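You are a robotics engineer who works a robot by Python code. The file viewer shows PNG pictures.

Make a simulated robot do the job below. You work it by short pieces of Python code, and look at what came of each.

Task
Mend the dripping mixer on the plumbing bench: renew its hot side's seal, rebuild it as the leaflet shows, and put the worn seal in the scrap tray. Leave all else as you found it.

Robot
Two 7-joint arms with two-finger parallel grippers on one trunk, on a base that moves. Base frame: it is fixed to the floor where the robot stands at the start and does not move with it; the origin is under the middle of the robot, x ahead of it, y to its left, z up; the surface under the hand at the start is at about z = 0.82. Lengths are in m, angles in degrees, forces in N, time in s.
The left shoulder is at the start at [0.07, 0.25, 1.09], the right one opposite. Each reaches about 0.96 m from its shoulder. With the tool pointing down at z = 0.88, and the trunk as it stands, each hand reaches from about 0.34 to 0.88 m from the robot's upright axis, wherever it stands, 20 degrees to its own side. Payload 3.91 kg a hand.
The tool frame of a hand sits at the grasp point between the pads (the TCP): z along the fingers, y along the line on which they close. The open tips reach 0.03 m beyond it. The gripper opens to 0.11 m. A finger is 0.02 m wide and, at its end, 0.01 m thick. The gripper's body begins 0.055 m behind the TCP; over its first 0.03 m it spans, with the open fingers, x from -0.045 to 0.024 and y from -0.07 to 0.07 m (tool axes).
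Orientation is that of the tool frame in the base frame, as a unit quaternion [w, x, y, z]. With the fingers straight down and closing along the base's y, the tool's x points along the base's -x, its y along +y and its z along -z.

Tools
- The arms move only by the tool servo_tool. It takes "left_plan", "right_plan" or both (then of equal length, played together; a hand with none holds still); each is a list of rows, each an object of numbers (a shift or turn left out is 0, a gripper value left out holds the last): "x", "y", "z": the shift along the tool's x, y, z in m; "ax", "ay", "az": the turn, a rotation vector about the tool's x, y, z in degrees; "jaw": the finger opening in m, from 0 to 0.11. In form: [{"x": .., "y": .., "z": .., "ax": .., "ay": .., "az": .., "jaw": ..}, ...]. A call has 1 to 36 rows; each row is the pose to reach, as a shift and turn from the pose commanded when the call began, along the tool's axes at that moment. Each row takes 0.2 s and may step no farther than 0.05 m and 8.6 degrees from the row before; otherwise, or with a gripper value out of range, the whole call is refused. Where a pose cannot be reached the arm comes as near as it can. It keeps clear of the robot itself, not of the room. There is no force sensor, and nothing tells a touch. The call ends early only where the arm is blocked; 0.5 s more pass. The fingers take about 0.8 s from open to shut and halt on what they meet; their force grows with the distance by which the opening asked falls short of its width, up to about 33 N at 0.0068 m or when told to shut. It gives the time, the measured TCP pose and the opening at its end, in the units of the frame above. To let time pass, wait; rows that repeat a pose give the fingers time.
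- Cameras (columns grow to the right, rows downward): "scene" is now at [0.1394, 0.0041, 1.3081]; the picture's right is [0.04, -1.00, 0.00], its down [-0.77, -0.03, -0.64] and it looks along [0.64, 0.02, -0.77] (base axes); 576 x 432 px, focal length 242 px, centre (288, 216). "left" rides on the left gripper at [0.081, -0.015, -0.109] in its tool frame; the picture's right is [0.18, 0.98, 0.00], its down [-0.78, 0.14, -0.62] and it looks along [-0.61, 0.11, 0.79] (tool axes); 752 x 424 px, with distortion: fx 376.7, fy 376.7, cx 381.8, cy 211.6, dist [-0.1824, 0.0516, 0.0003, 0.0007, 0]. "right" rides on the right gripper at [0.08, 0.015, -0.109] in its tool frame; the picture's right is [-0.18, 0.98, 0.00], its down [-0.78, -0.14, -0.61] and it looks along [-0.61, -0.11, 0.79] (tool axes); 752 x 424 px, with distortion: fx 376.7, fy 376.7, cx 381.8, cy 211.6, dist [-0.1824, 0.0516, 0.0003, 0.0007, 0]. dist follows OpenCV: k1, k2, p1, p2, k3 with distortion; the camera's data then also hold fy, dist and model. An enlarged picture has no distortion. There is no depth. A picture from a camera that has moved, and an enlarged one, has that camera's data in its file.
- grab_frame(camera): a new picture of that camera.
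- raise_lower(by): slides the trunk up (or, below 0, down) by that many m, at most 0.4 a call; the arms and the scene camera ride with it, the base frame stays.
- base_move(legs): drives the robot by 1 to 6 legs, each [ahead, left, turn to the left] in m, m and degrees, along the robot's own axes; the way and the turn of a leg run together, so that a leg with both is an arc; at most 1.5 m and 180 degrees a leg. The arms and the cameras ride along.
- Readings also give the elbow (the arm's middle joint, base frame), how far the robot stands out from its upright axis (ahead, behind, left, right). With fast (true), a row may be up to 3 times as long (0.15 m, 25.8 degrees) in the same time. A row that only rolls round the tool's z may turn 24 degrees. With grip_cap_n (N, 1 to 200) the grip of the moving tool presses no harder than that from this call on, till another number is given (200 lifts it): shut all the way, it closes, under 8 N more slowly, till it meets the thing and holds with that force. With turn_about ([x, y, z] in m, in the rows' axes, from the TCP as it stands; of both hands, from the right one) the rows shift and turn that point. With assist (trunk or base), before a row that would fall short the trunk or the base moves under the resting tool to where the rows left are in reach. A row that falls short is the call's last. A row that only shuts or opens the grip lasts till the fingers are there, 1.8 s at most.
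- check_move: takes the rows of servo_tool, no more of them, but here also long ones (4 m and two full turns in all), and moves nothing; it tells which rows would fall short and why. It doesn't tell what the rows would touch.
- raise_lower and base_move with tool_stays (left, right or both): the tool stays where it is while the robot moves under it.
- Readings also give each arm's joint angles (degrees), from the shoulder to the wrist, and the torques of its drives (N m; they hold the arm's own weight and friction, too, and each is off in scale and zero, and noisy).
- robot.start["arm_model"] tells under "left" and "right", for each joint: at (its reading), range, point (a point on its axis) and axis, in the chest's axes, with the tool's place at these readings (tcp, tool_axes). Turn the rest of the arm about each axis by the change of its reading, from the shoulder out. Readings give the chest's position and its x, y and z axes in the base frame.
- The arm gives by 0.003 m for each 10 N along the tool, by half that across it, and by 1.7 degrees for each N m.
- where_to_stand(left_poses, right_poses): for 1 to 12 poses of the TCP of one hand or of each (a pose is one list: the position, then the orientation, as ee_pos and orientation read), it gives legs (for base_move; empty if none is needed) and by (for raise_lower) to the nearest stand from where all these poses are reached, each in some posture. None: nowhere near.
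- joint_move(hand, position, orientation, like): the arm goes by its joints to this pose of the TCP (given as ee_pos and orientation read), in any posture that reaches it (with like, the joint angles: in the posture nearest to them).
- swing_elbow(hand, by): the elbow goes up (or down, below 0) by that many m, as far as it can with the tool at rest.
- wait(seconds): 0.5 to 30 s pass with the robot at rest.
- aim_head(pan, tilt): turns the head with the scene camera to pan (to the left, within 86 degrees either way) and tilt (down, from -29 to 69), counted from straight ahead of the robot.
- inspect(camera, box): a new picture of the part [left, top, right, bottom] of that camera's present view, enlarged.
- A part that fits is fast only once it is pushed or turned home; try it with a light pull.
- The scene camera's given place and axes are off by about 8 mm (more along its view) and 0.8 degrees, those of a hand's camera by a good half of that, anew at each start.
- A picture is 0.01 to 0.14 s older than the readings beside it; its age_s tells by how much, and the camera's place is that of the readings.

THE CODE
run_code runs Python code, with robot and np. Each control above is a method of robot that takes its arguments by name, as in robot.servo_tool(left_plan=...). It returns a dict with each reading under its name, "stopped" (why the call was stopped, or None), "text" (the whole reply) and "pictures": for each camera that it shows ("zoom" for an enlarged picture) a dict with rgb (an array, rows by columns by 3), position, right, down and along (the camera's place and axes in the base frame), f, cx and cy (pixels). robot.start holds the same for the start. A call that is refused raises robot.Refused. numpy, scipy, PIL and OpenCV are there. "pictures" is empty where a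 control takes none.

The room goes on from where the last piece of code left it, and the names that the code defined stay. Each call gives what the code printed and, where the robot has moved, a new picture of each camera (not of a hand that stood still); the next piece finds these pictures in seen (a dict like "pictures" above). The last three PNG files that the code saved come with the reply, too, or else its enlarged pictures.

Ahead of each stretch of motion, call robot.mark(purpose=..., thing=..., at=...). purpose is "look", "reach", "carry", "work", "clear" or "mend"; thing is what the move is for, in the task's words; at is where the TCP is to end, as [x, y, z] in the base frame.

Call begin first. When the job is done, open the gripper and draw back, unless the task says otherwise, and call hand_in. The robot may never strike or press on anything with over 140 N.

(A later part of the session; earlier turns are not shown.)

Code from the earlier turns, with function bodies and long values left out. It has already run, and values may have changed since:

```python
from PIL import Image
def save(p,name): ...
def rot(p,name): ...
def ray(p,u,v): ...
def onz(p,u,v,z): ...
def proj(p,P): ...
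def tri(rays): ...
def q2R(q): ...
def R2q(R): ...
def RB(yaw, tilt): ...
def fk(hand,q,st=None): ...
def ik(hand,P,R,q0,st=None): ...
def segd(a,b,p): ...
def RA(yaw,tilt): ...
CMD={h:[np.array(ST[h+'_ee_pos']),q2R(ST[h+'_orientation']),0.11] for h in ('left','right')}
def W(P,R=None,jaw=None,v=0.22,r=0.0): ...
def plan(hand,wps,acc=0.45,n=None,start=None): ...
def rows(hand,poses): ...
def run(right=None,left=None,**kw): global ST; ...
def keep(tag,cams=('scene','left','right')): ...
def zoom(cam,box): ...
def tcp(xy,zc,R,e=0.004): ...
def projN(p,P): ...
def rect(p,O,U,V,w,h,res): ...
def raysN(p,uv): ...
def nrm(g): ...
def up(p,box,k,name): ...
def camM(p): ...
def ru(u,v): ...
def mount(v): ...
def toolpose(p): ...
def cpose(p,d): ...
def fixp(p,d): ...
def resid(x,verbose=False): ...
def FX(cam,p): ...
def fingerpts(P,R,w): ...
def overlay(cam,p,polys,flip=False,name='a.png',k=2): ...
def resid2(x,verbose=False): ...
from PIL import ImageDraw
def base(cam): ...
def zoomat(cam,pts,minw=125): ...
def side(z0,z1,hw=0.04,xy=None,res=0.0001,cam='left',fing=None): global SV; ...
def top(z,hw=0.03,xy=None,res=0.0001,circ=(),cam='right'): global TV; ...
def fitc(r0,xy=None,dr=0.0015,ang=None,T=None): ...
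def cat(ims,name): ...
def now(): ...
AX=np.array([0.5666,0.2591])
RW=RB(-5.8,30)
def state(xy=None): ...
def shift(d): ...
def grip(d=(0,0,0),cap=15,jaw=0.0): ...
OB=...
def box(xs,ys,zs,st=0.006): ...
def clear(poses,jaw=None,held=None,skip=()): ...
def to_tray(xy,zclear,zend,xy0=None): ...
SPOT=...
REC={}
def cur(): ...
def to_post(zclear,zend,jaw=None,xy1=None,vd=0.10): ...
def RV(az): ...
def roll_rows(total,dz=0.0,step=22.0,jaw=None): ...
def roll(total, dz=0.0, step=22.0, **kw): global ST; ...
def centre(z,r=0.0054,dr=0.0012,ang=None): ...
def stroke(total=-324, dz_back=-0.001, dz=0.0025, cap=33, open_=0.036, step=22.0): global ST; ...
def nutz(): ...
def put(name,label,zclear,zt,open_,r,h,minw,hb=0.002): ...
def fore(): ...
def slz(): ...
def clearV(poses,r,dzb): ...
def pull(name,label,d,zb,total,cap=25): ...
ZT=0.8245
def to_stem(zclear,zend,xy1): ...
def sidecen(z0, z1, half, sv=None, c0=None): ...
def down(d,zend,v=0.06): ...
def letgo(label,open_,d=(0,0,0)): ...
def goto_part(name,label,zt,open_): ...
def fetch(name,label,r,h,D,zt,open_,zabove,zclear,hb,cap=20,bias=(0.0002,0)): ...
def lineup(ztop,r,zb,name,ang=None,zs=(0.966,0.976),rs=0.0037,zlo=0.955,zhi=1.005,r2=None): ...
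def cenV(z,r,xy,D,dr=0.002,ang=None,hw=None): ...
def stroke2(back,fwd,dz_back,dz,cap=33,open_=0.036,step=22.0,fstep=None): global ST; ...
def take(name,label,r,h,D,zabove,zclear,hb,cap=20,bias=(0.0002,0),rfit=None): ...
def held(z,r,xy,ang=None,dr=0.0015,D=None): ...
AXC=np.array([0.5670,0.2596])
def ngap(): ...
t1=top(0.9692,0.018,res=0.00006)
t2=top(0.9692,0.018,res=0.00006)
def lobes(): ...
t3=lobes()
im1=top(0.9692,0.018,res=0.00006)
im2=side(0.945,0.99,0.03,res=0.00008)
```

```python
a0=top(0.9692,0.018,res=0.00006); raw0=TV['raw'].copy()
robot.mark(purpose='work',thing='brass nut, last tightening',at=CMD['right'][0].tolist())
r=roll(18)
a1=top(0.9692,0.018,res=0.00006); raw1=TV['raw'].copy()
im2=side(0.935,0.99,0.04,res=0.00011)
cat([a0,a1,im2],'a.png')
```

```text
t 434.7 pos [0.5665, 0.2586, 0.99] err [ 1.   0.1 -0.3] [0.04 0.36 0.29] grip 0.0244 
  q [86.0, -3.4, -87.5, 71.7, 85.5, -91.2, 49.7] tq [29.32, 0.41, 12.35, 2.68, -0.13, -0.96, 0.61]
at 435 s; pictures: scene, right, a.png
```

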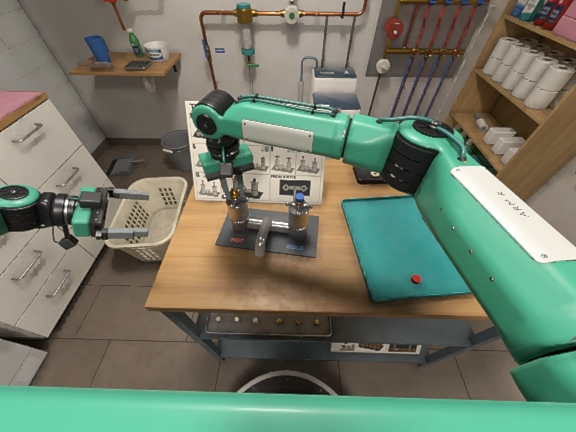

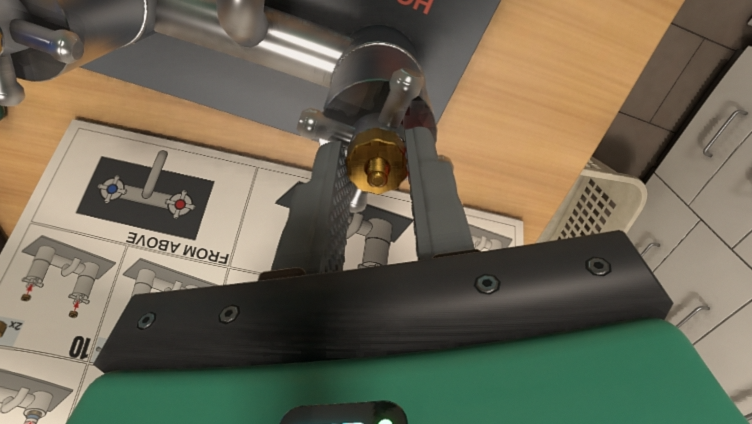

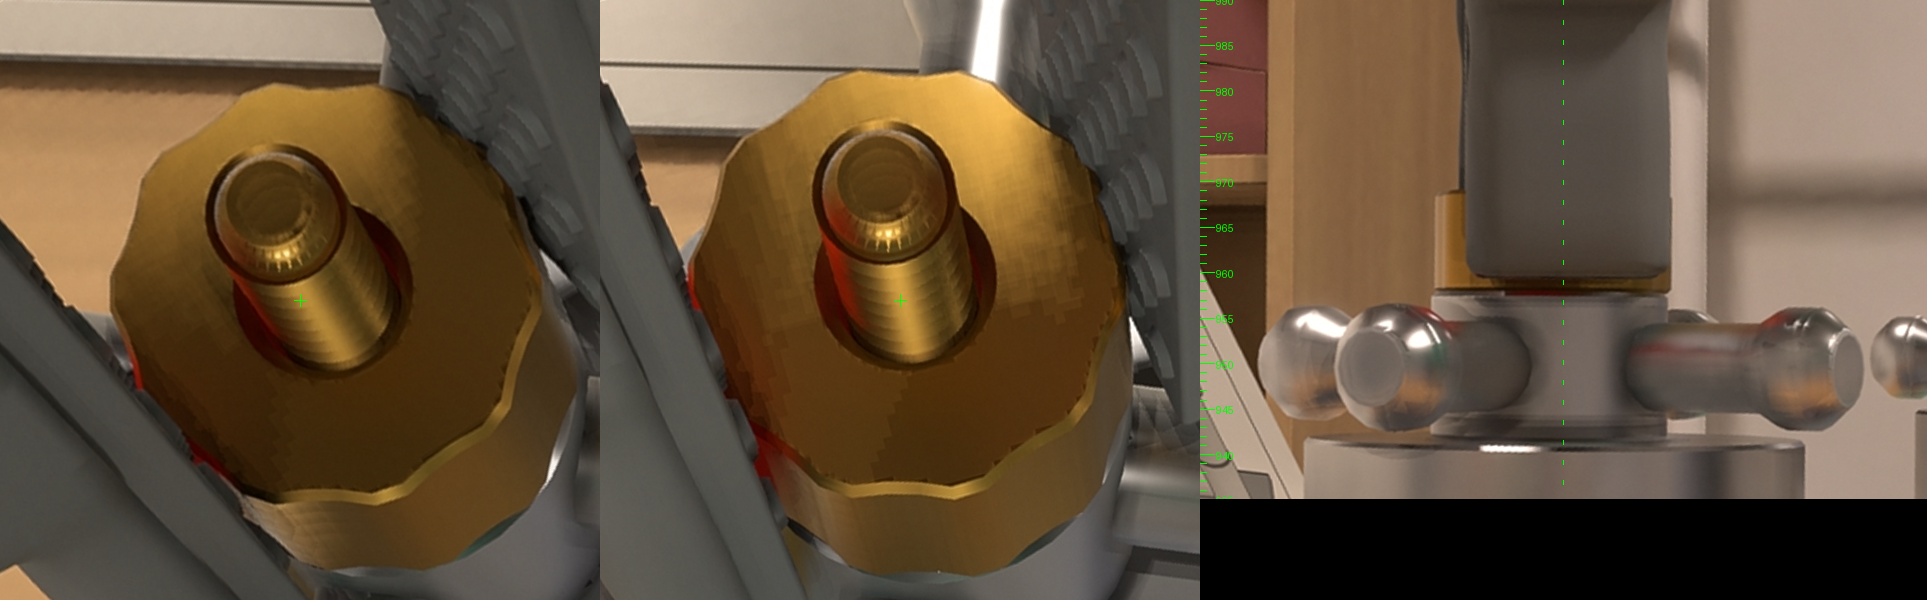

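```python
OB['hot']=[(AX[0],AX[1],0.029,0.942),(AX[0],AX[1],0.0365,0.958),(AX[0],AX[1],0.013,0.9695),(AX[0],AX[1],0.004,0.9785)]
P,R,j=CMD['right']; az=np.degrees(np.arctan2(R[1,0],R[0,0])); print(az)
xy=np.array(SPOT['cap']); zt=0.8260
t=(P[1]-0.02)/(P[1]-xy[1]); mid=P[:2]+t*(xy-P[:2])
wp=[W([*P[:2],1.045],RV(az+18),v=0.14,r=0.018),W([*mid,1.045],RB(-60,15),0.04,v=0.24,r=0.06),W(tcp(xy,zt+0.06,RW),RW,v=0.24,r=0.03),W(tcp(xy,zt,RW),v=0.09)]
pr=[(P,R,0.04)]+plan('right',wp,start=(P,R,0.04))
print(len(pr),clear(pr[1:],jaw=0.04))
print(robot.check_move(right_plan=rows('right',pr))['text'])
for p in pr: print(p[0].round(3),np.degrees(np.arctan2(p[1][1,0],p[1][0,0])).round(0))
```

```text
-155.0
26 {'cold': 31, 'hot': 3, 'cap': 9}
every row is in reach
[0.566 0.258 0.99 ] -155.0
[0.566 0.258 0.995] -153.0
[0.566 0.258 1.008] -149.0
[0.566 0.258 1.023] -144.0
[0.565 0.257 1.036] -139.0
[0.562 0.248 1.044] -134.0
[0.554 0.225 1.045] -126.0
[0.546 0.2   1.045] -118.0
[0.537 0.174 1.045] -110.0
[0.528 0.149 1.045] -102.0
[0.52  0.123 1.045] -94.0
[0.511 0.098 1.045] -85.0
[0.502 0.072 1.045] -77.0
[0.494 0.047 1.043] -69.0
[0.485 0.023 1.038] -60.0
[ 0.472 -0.013  1.026] -53.0
[ 0.458 -0.048  1.008] -45.0
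[ 0.445 -0.083  0.988] -37.0
[ 0.432 -0.118  0.969] -29.0
[ 0.418 -0.153  0.95 ] -21.0
[ 0.405 -0.187  0.932] -12.0
[ 0.398 -0.206  0.916] -7.0
[ 0.395 -0.212  0.901] -6.0
[ 0.395 -0.214  0.883] -6.0
[ 0.395 -0.214  0.866] -6.0
[ 0.395 -0.214  0.857] -6.0
at 435 s; pictures: scene
```

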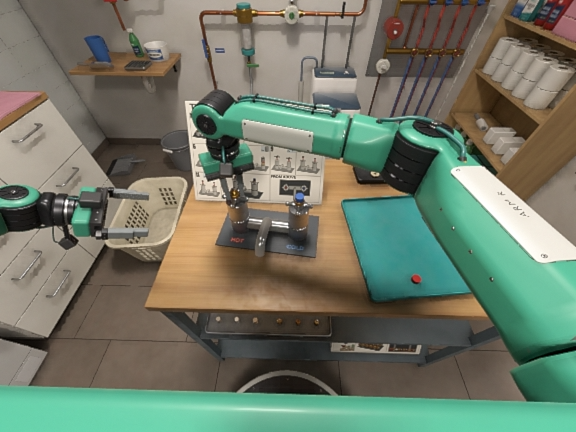

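```python
robot.mark(purpose='clear',thing='brass nut',at=[float(P[0]),float(P[1]),1.045])
r=run(right=[(P,R,0.04)])
assert r['right_grip_width']>0.035
robot.mark(purpose='reach',thing='red cap',at=tcp(xy,zt,RW).tolist())
r=run(right=pr[1:])
im,off=held(ZT+0.013,0.011,SPOT['cap'],D=21.8,dr=0.0025)
im2=side(0.935,0.99,0.04,res=0.00011)
cat([im,im2],'a.png')
```

```text
right t 435.3 n 1 pos [0.5669, 0.256, 0.989] err mm [ 1.4 -2.5 -1.3] deg [-0.21  0.42 -0.18] grip 0.0405 
   q [86.0, -3.3, -87.5, 71.7, 85.5, -91.3, 50.1] elbow [0.4485, -0.097, 1.1769] chest z 1.2013 
   tq [29.24, -2.15, 12.82, 2.73, 0.07, -0.32, 0.5]
right t 440.8 n 25 pos [0.3934, -0.2139, 0.8576] err mm [-1.3  0.1  0.6] deg [ 0.02  0.06 -0.01] grip 0.0405 
   q [83.1, 74.3, -121.2, 138.7, 25.8, -64.4, -89.3] elbow [0.1714, -0.5211, 1.1706] chest z 1.1976 
   tq [12.15, 1.49, 9.23, 5.0, -0.49, -0.42, 0.43]
part-fingers mm [0.38 0.96] dia 21.59 q 0.63 top above corner mm 9.9
at 441 s; pictures: scene, right, a.png
```

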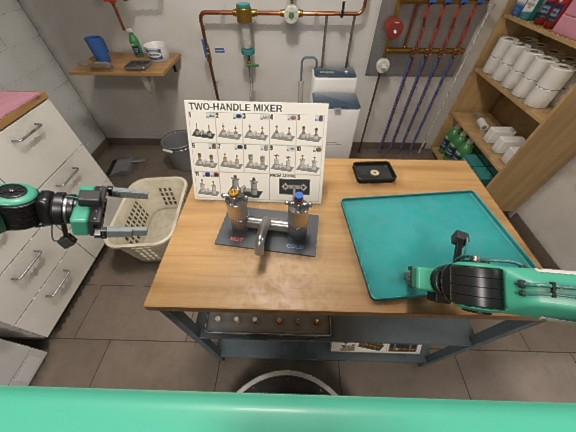

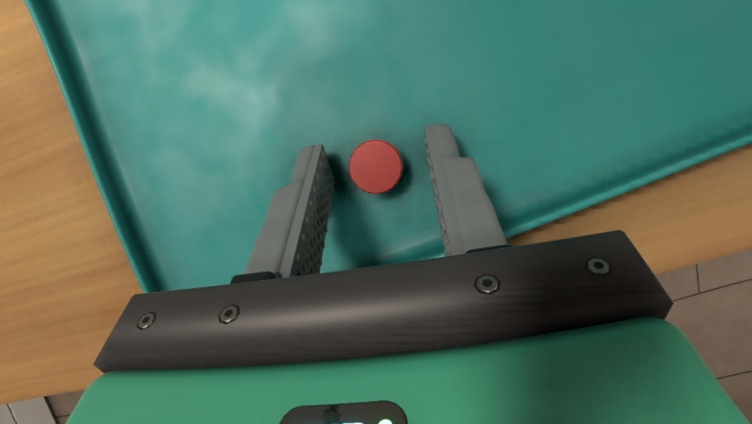

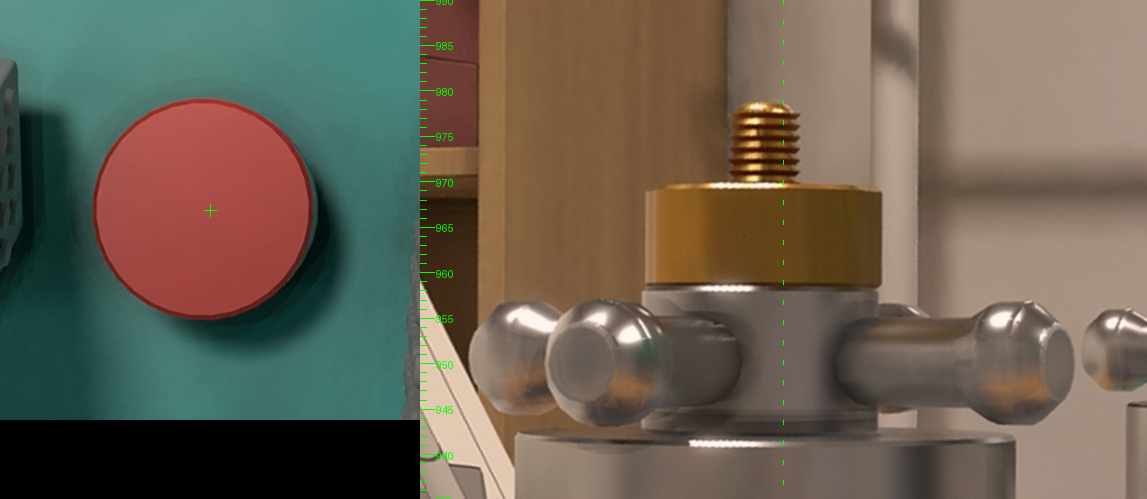

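```python
REC['cap']['g']=np.array([*AXC,0.9718]); print(AXC)
im=take('cap','red cap',0.011,0.013,21.8,0.986,1.012,0.001,cap=20)
im2=side(0.955,1.005,0.03,res=0.00008)
print('cap',sidecen(0.993,0.997,0.011),'stem',sidecen(0.972,0.977,0.0038),'nut',sidecen(0.961,0.967,0.013))
im1=top(0.9975,0.022,res=0.00007); print('cap',fitc(0.011,dr=0.0025))
im3=top(0.942,0.04,res=0.00013); 
cat([im2,im1,im3],'a.png')
```

```text
[0.567  0.2596]
part-fingers mm [0.36 0.99] dia 21.6 q 0.6 top above corner mm 10.0
right t 442.5 n 2 pos [0.3945, -0.213, 0.8566] err mm [-0.8 -0.  -0.4] deg [-0.2   0.18 -0.07] grip 0.0211 
   q [83.0, 73.9, -120.9, 138.6, 26.1, -64.7, -89.2] elbow [0.1758, -0.5177, 1.1746] chest z 1.1977 
   tq [12.41, 0.38, 8.37, 5.15, -0.1, -0.32, 0.4]
18 {'cold': 29, 'hot': 10}
right t 447.3 n 18 pos [0.5567, 0.2584, 1.0159] err mm [-0.  -2.2 -1.1] deg [ 0.15 -0.06 -0.09] grip 0.0211 
   q [95.3, -2.7, -98.0, 89.5, 65.4, -86.2, -79.5] elbow [0.448, -0.1013, 1.2342] chest z 1.2004 
   tq [27.57, 0.31, 13.76, 1.65, -0.52, -0.49, 0.43]
cap (np.float64(-1.0), np.float64(22.56)) stem (np.float64(-1.56), np.float64(7.04)) nut (np.float64(-1.76), np.float64(26.0))
cap (array([0.5676, 0.2572]), 21.52, 0.62)
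at 447 s; pictures: scene, right, a.png
```

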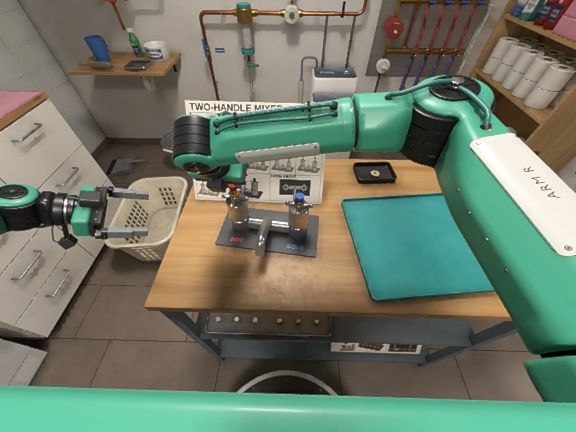

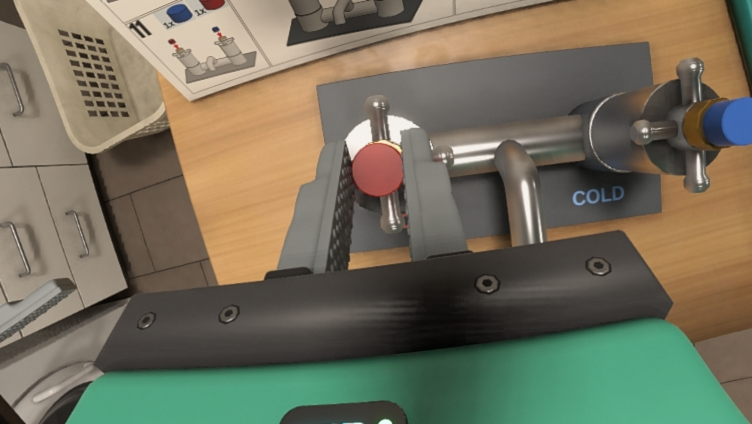

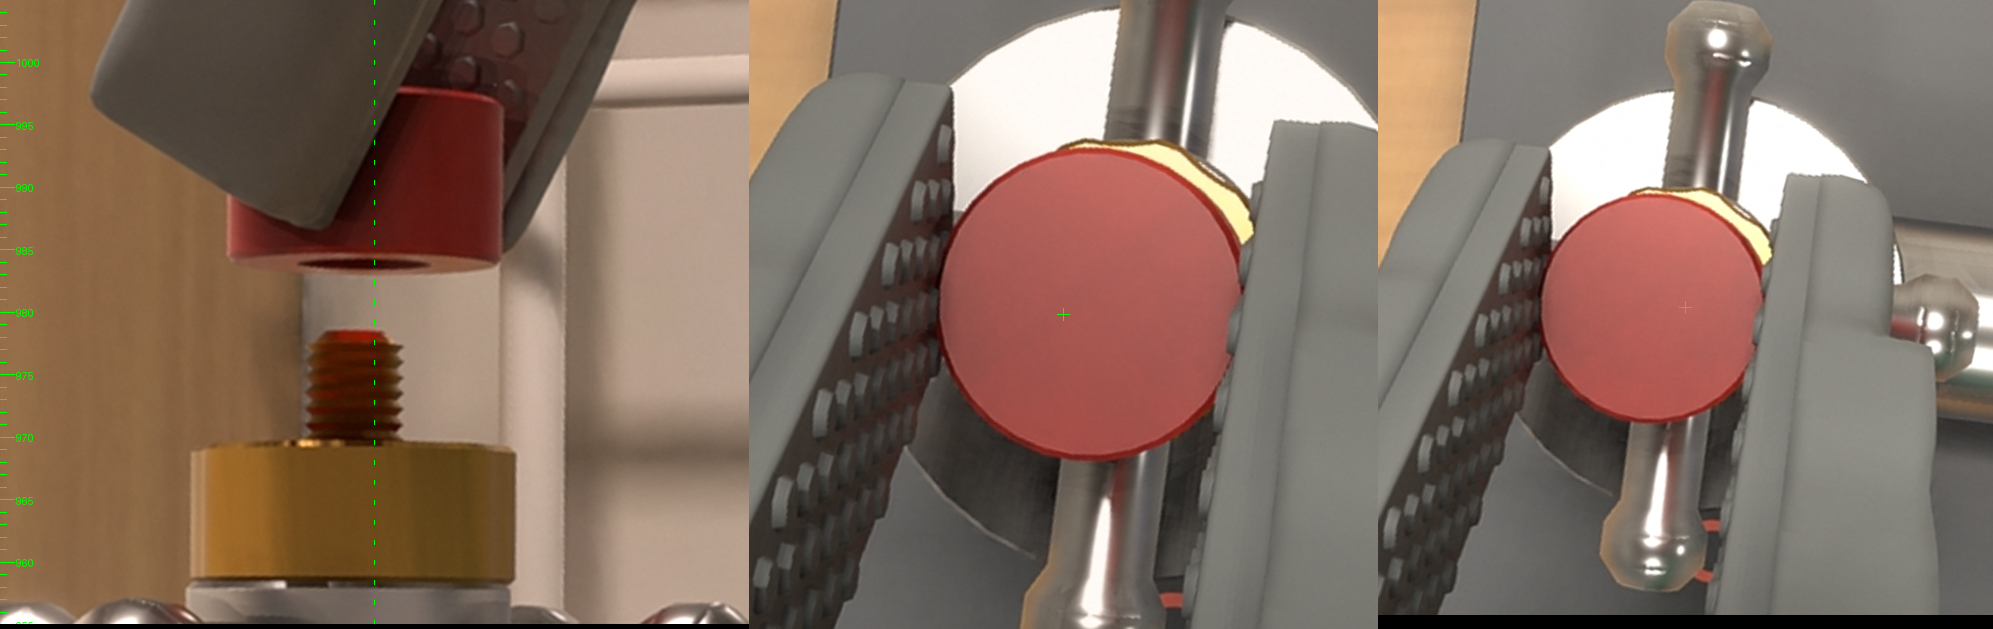

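```python
im3=top(0.942,0.04,res=0.0001)
cs=fitc(0.0275,xy=(0.5667,0.2571),dr=0.002,ang=list(range(12,30,2))+list(range(40,68,2))+list(range(98,126,2))+list(range(215,250,2)))
print('shroud',cs)
D=ImageDraw.Draw(im3); c=np.array([(np.r_[cs[0],0]-TV['O'])@TV['U'],(np.r_[cs[0],0]-TV['O'])@TV['V']])/TV['res']; rr=cs[1]/2000/TV['res']
for a in range(0,360,10): D.arc([c[0]-rr,c[1]-rr,c[0]+rr,c[1]+rr],a,a+3,fill=(255,0,255))
im1=top(0.9975,0.022,res=0.00007); cc=fitc(0.011,dr=0.0025); o=TV['Z']['position']; print('cap',cc,o)
for zz in (0.996,0.9965,0.997):
    print(zz,(o[:2]+(cc[0]-o[:2])*(o[2]-zz)/(o[2]-0.9975)-cs[0])*1000)
im2=side(0.955,1.005,0.03,res=0.00008); print(SV['U'],'cap',sidecen(0.9852,0.9865,0.011),'stem',sidecen(0.972,0.977,0.0038))
cat([im3],'a.png')
```

```text
shroud (array([0.5677, 0.2581]), 54.45, 0.85)
cap (array([0.5676, 0.2572]), 21.51, 0.6) [0.5694 0.2399 1.1502]
0.996 [-0.1457 -0.7608]
0.9965 [-0.1398 -0.8173]
0.997 [-0.1338 -0.8737]
[-0.9287 -0.3709  0.    ] cap (np.float64(-0.84), np.float64(22.08)) stem (np.float64(-1.56), np.float64(7.04))
at 447 s; pictures: a.png
```

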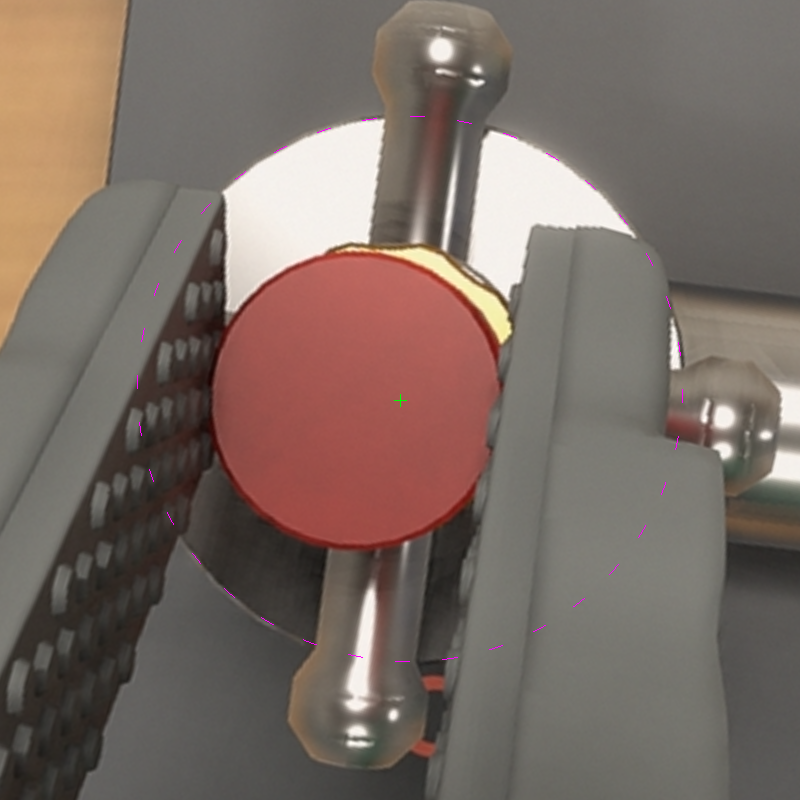

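```python
robot.mark(purpose='work',thing='red cap, push it onto the stem',at=tcp(cur()[:2]+[0.0005,0.0008],0.9712,RW).tolist())
r=down((0.0005,0.0008),0.9712)
im2=side(0.95,1.0,0.03,res=0.00008)
print('cap',sidecen(0.9712,0.9722,0.011),'nut',sidecen(0.961,0.967,0.013))
im1=top(0.9832,0.022,res=0.00007); print('cap',fitc(0.011,dr=0.0025))
cat([im2,im1],'a.png')
```

```text
right t 448.3 n 4 pos [0.5579, 0.26, 1.0038] err mm [ 0.7 -1.4  1.6] deg [ 0.15 -0.06 -0.09] grip 0.0211 
   q [94.2, -3.0, -98.9, 89.0, 64.4, -85.5, -79.1] elbow [0.4498, -0.0982, 1.2249] chest z 1.2004 
   tq [27.62, -0.33, 13.1, 1.55, -0.69, -0.35, 0.48]
cap (np.float64(-2.04), np.float64(21.6)) nut (np.float64(-1.84), np.float64(26.0))
cap (array([0.5683, 0.2579]), 21.74, 0.6)
at 448 s; pictures: scene, right, a.png
```

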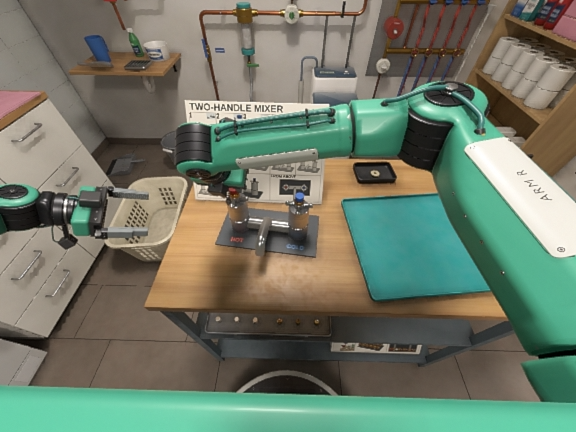

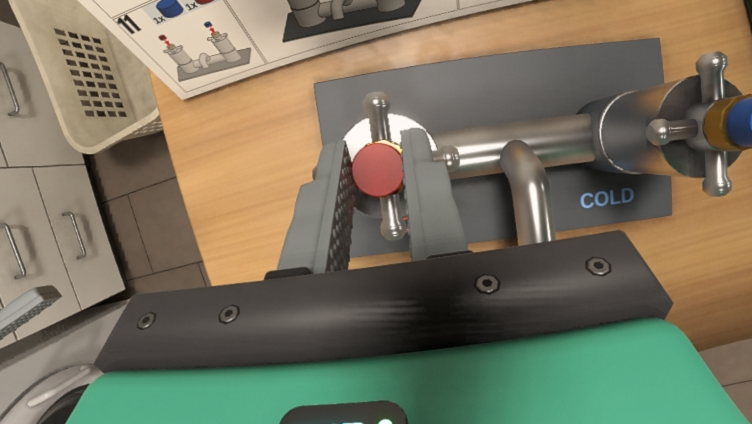

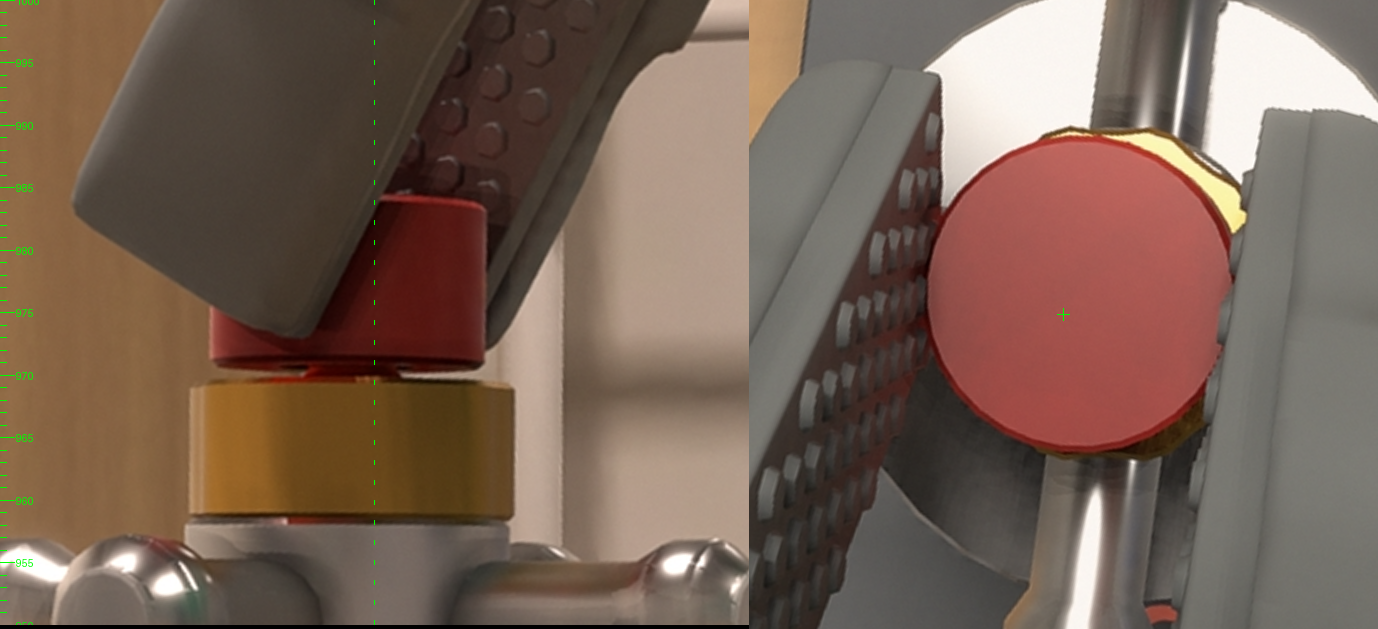

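```python
c=cur()
robot.mark(purpose='work',thing='red cap, press it home',at=tcp(c[:2],0.9692,RW).tolist())
r=run(right=[(tcp(c[:2],0.9702,RW),RW,0.0),(tcp(c[:2],0.9692,RW),RW,0.0)])
im2=side(0.95,1.0,0.03,res=0.00008)
im3=side(0.95,1.0,0.03,xy=(0.551,0.105),res=0.00008)
cat([im2,im3],'a.png')
```

```text
right t 448.9 n 2 pos [0.5575, 0.2599, 1.0035] err mm [ 0.3 -1.5  3.3] deg [ 0.15 -0.06 -0.09] grip 0.0211 
   q [94.1, -3.0, -99.0, 89.0, 64.3, -85.4, -79.1] elbow [0.4463, -0.1004, 1.2252] chest z 1.2005 
   tq [25.57, -0.36, 12.16, 1.3, -0.42, -0.21, 0.48]
at 449 s; pictures: scene, a.png
```

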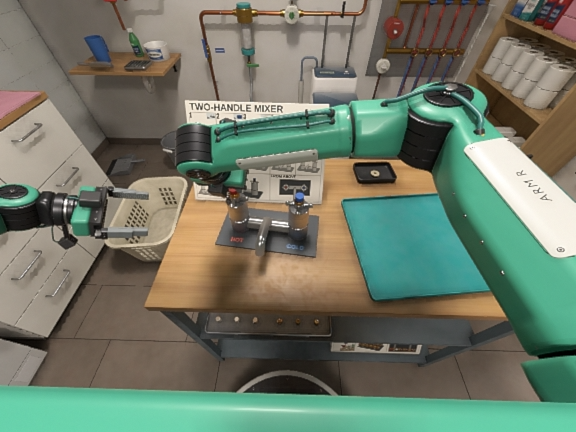

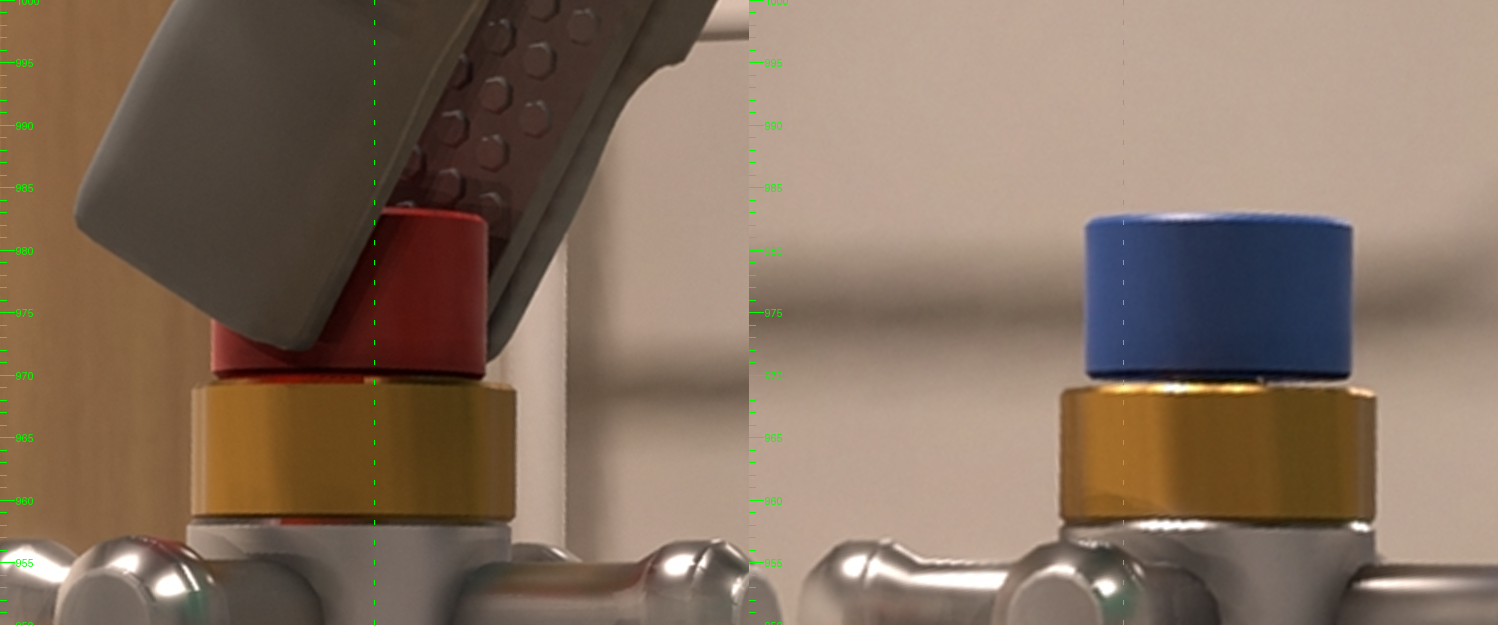

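```python
letgo('red cap',0.04,d=(0,0,0.002))
im2=side(0.95,1.0,0.03,res=0.00008)
im3=side(0.95,1.0,0.03,xy=(0.551,0.105),res=0.00008)
cat([im2,im3],'a.png')
im1=top(0.9832,0.022,res=0.00007); print('cap',fitc(0.011,dr=0.0025)); im1.save('b.png')
```

```text
right t 449.7 n 2 pos [0.5572, 0.2605, 1.003] err mm [-0.  -0.9  0.8] deg [ 0.23 -0.06  0.05] grip 0.0399 
   q [94.2, -3.0, -98.9, 89.1, 64.3, -85.6, -79.0] elbow [0.4487, -0.0998, 1.2265] chest z 1.2004 
   tq [27.71, 0.63, 13.61, 1.72, -0.52, -0.48, 0.46]
cap (array([0.567 , 0.2573]), 21.98, 0.4)
at 450 s; pictures: scene, right, a.png, b.png
```

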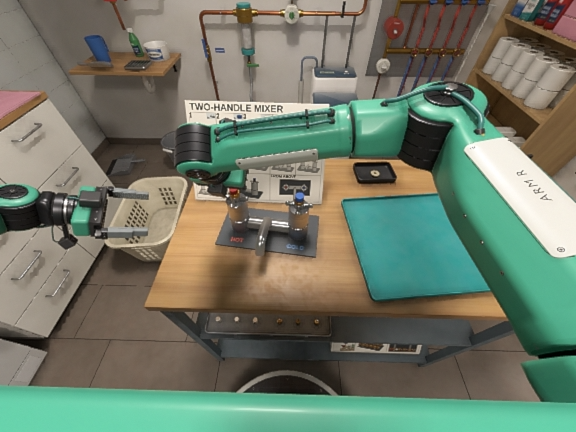

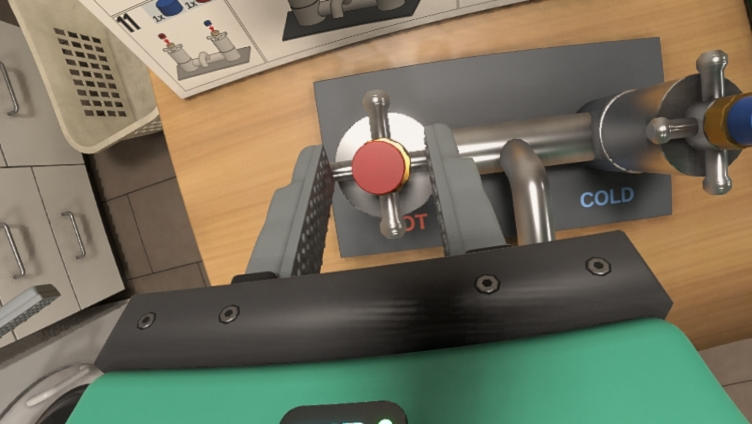

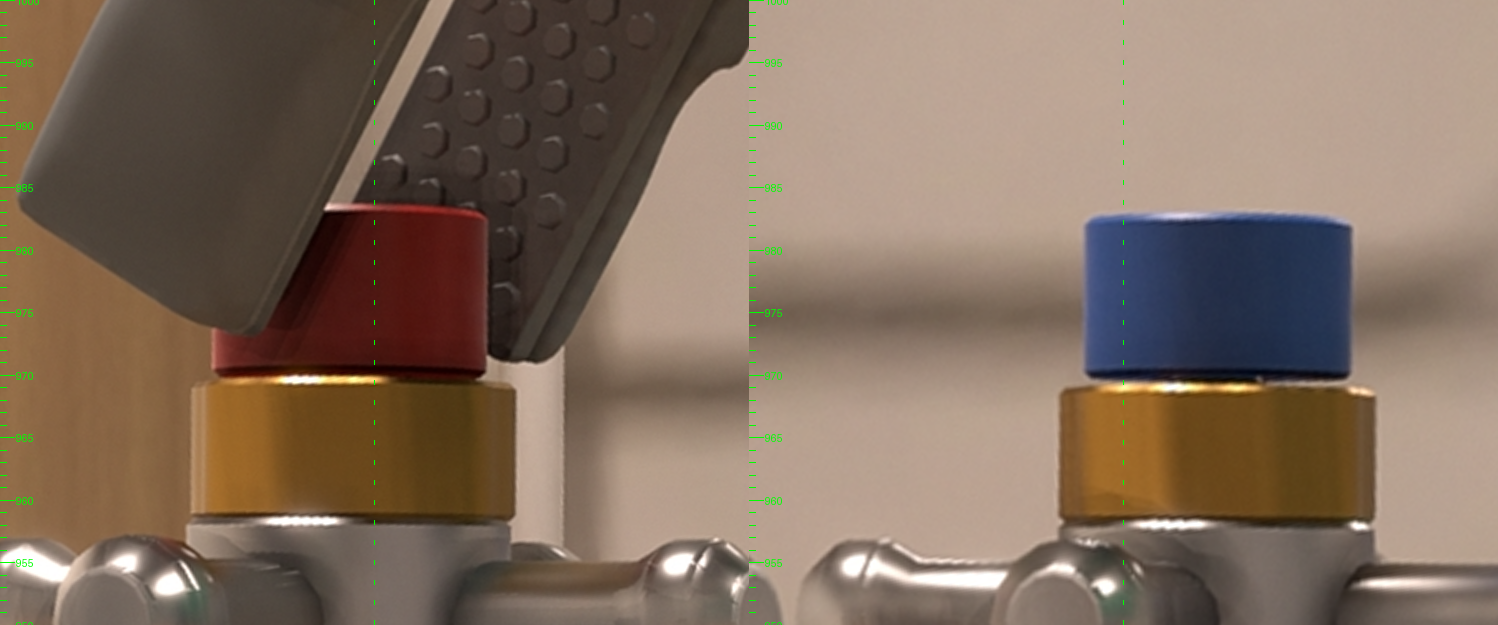

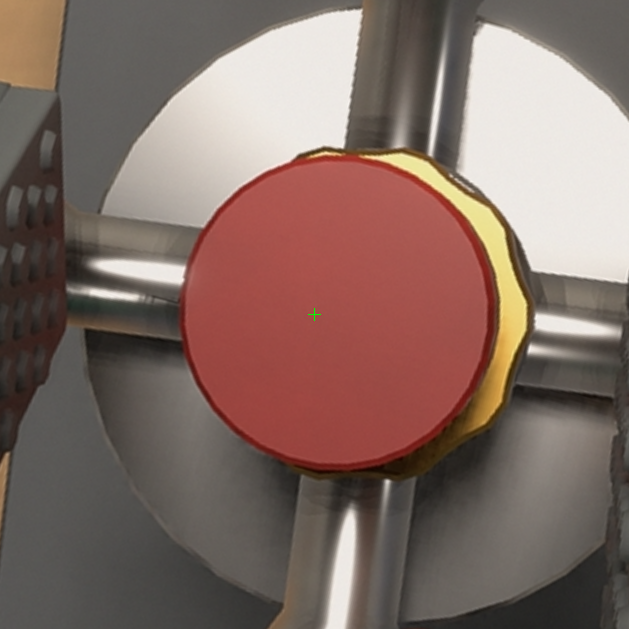

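```python
c=cur()
OB['hot'].append((AX[0],AX[1],0.011,0.9835))
wp=[W(tcp(c[:2],1.02,RW),RW,v=0.14,r=0.018),W(tcp((0.42,0.02),1.04,RW),jaw=0.06,v=0.22)]
pr=plan('right',wp); print(len(pr),clear(pr)); ck=robot.check_move(right_plan=rows('right',pr))['text']; print(ck)
assert 'every row is in reach' in ck
robot.mark(purpose='clear',thing='mixer',at=tcp((0.42,0.02),1.04,RW).tolist())
r=run(right=pr)
im2=side(0.82,1.0,0.06,res=0.0002)
im3=side(0.82,1.0,0.06,xy=(0.551,0.105),res=0.0002)
cat([im2,im3],'a.png')
save(zoom('scene',[180,150,340,270]),'b.png')
save(zoom('scene',[335,145,415,205]),'c.png')
```

```text
11 {'hot': 7}
every row is in reach
right t 452.3 n 11 pos [0.4102, 0.0198, 1.0727] err mm [ 0.5 -1.2  1.7] deg [0.13 0.06 0.02] grip 0.0593 
   q [102.9, 31.4, -94.2, 138.1, 71.2, -94.8, -68.1] elbow [0.3936, -0.3295, 1.2724] chest z 1.1981 
   tq [21.71, -1.07, 10.69, 1.08, -0.49, -0.62, 0.45]
at 452 s; pictures: scene, right, a.png, b.png, c.png
```

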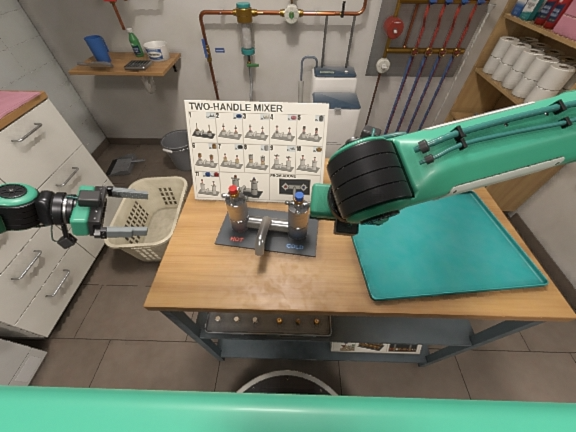

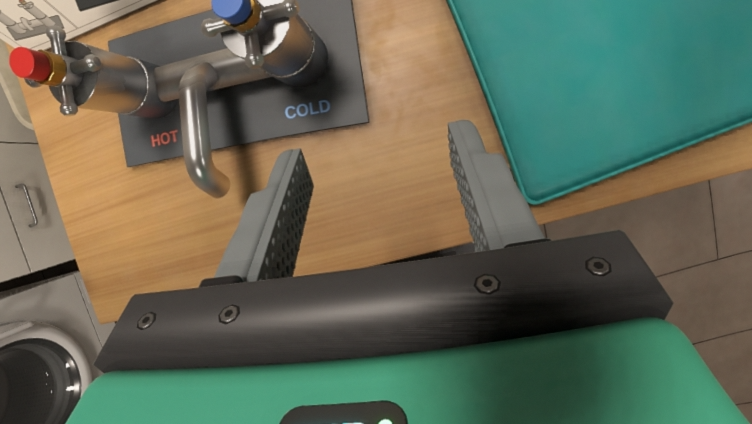

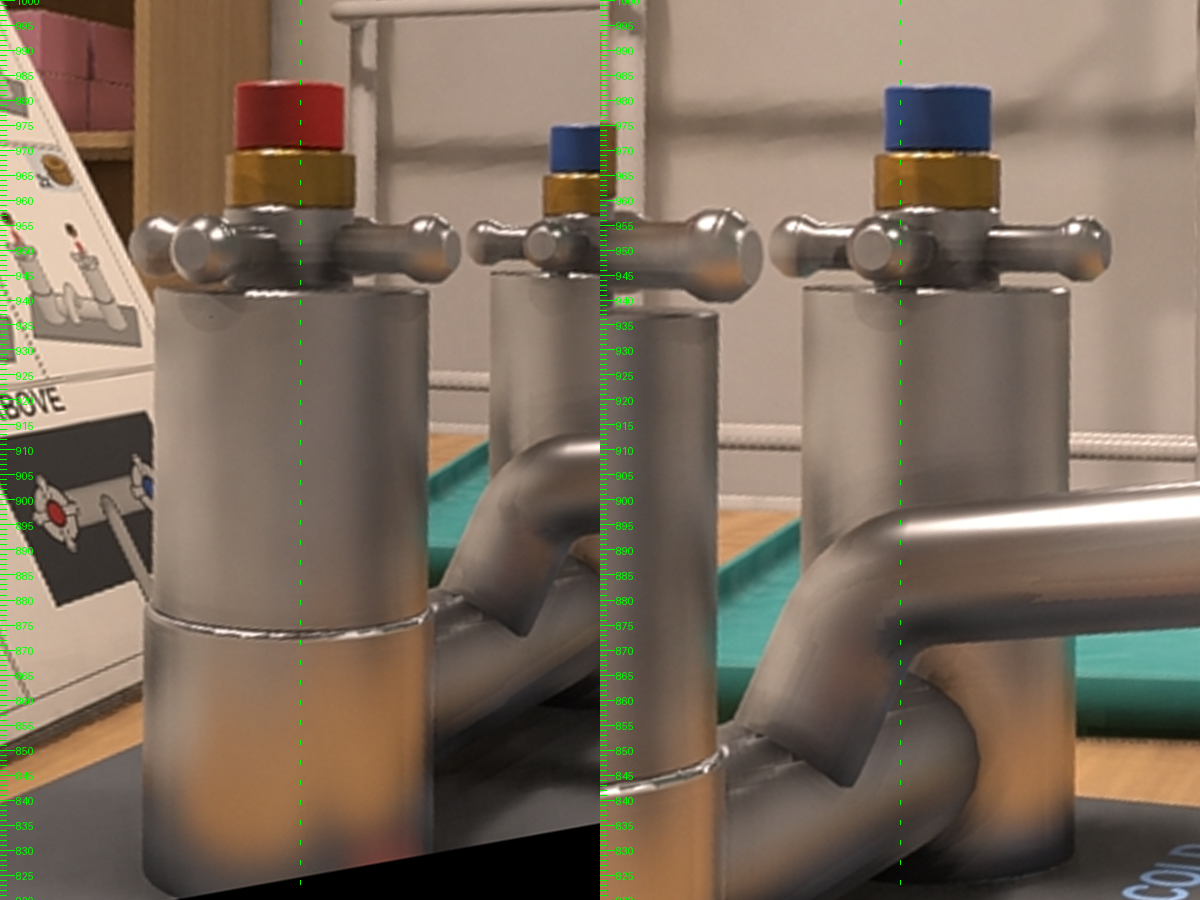

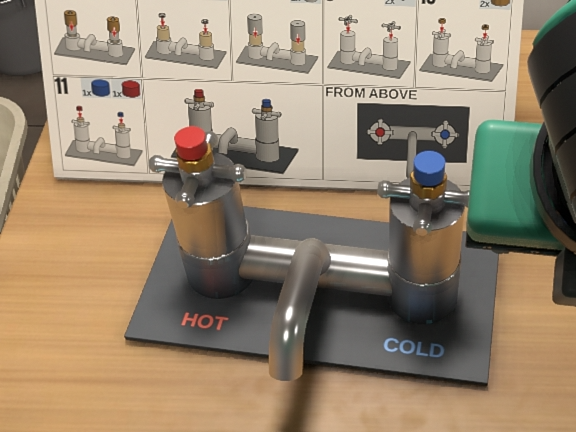

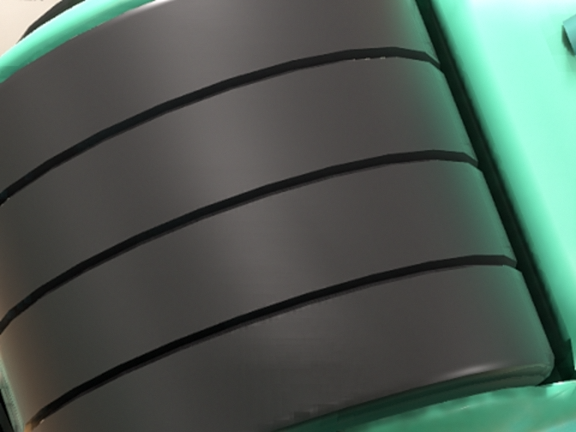

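```python
def asim(p): return Image.fromarray(p['rgb'])
cat([asim(zoom('scene',[183,98,259,155])),asim(zoom('scene',[255,98,331,155]))],'a.png')
cat([asim(zoom('scene',[183,145,259,202])),asim(zoom('scene',[255,145,331,202]))],'b.png')
cat([asim(robot.start['pictures']['scene']),asim(robot.grab_frame(camera='scene')['pictures']['scene']),asim(robot.grab_frame(camera='left')['pictures']['left'])],'c.png')
```

```text
at 452 s; pictures: a.png, b.png, c.png
```

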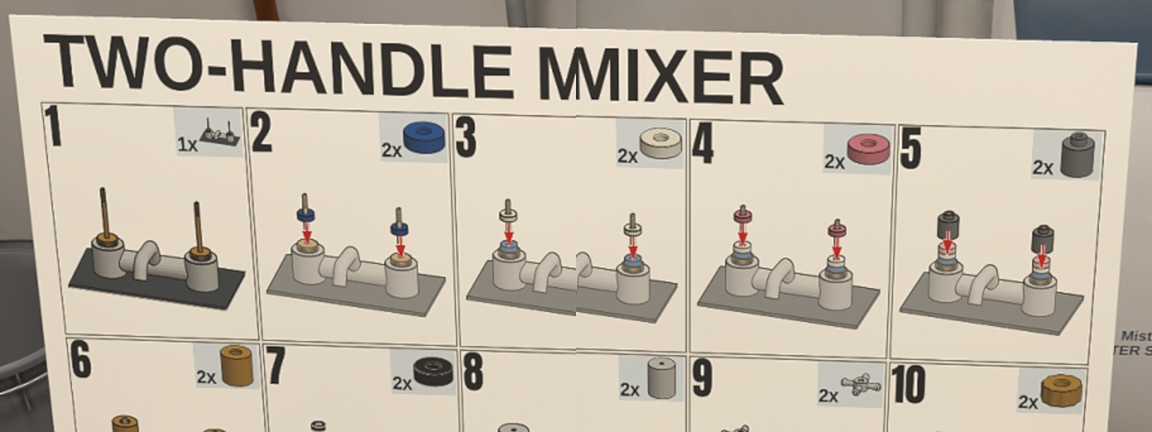

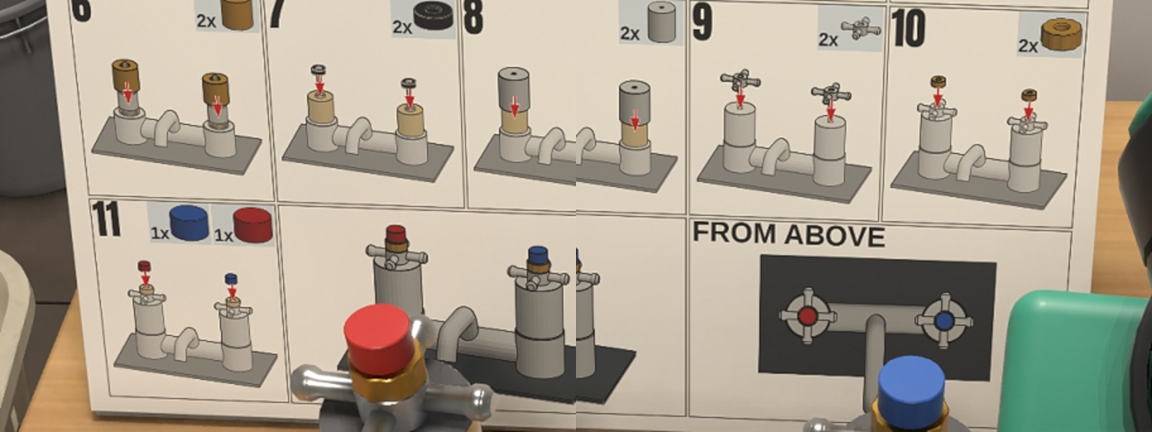

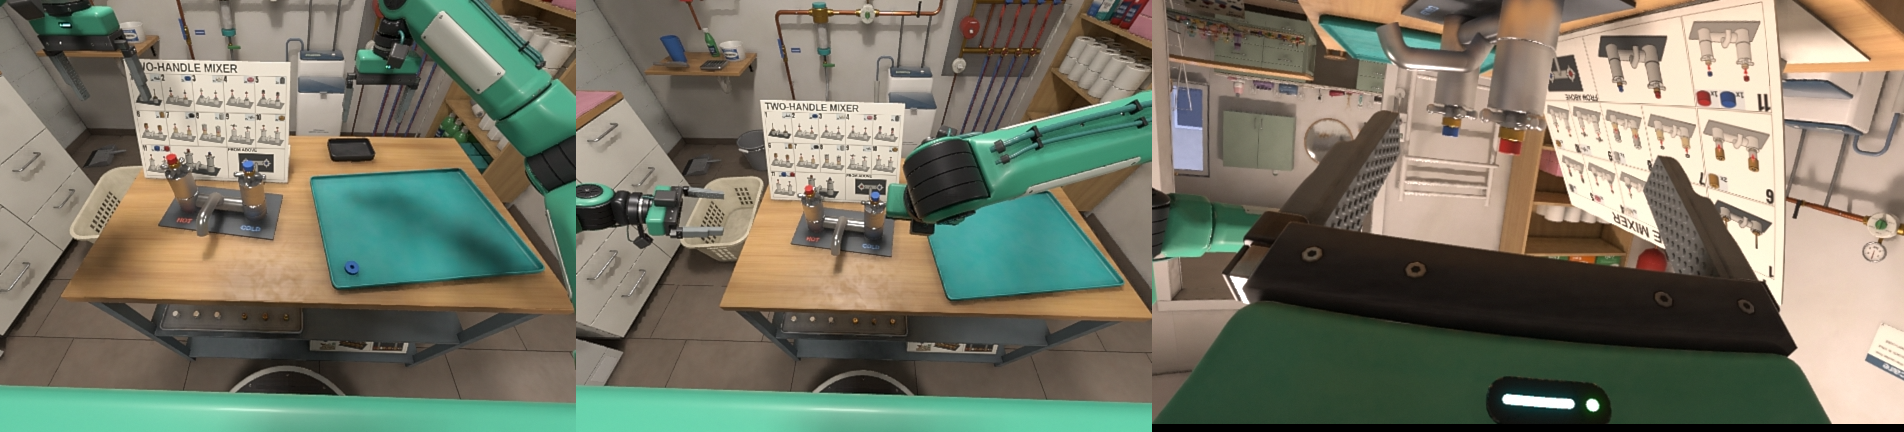

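Request:
hand_in()

```text
Handed in.
```

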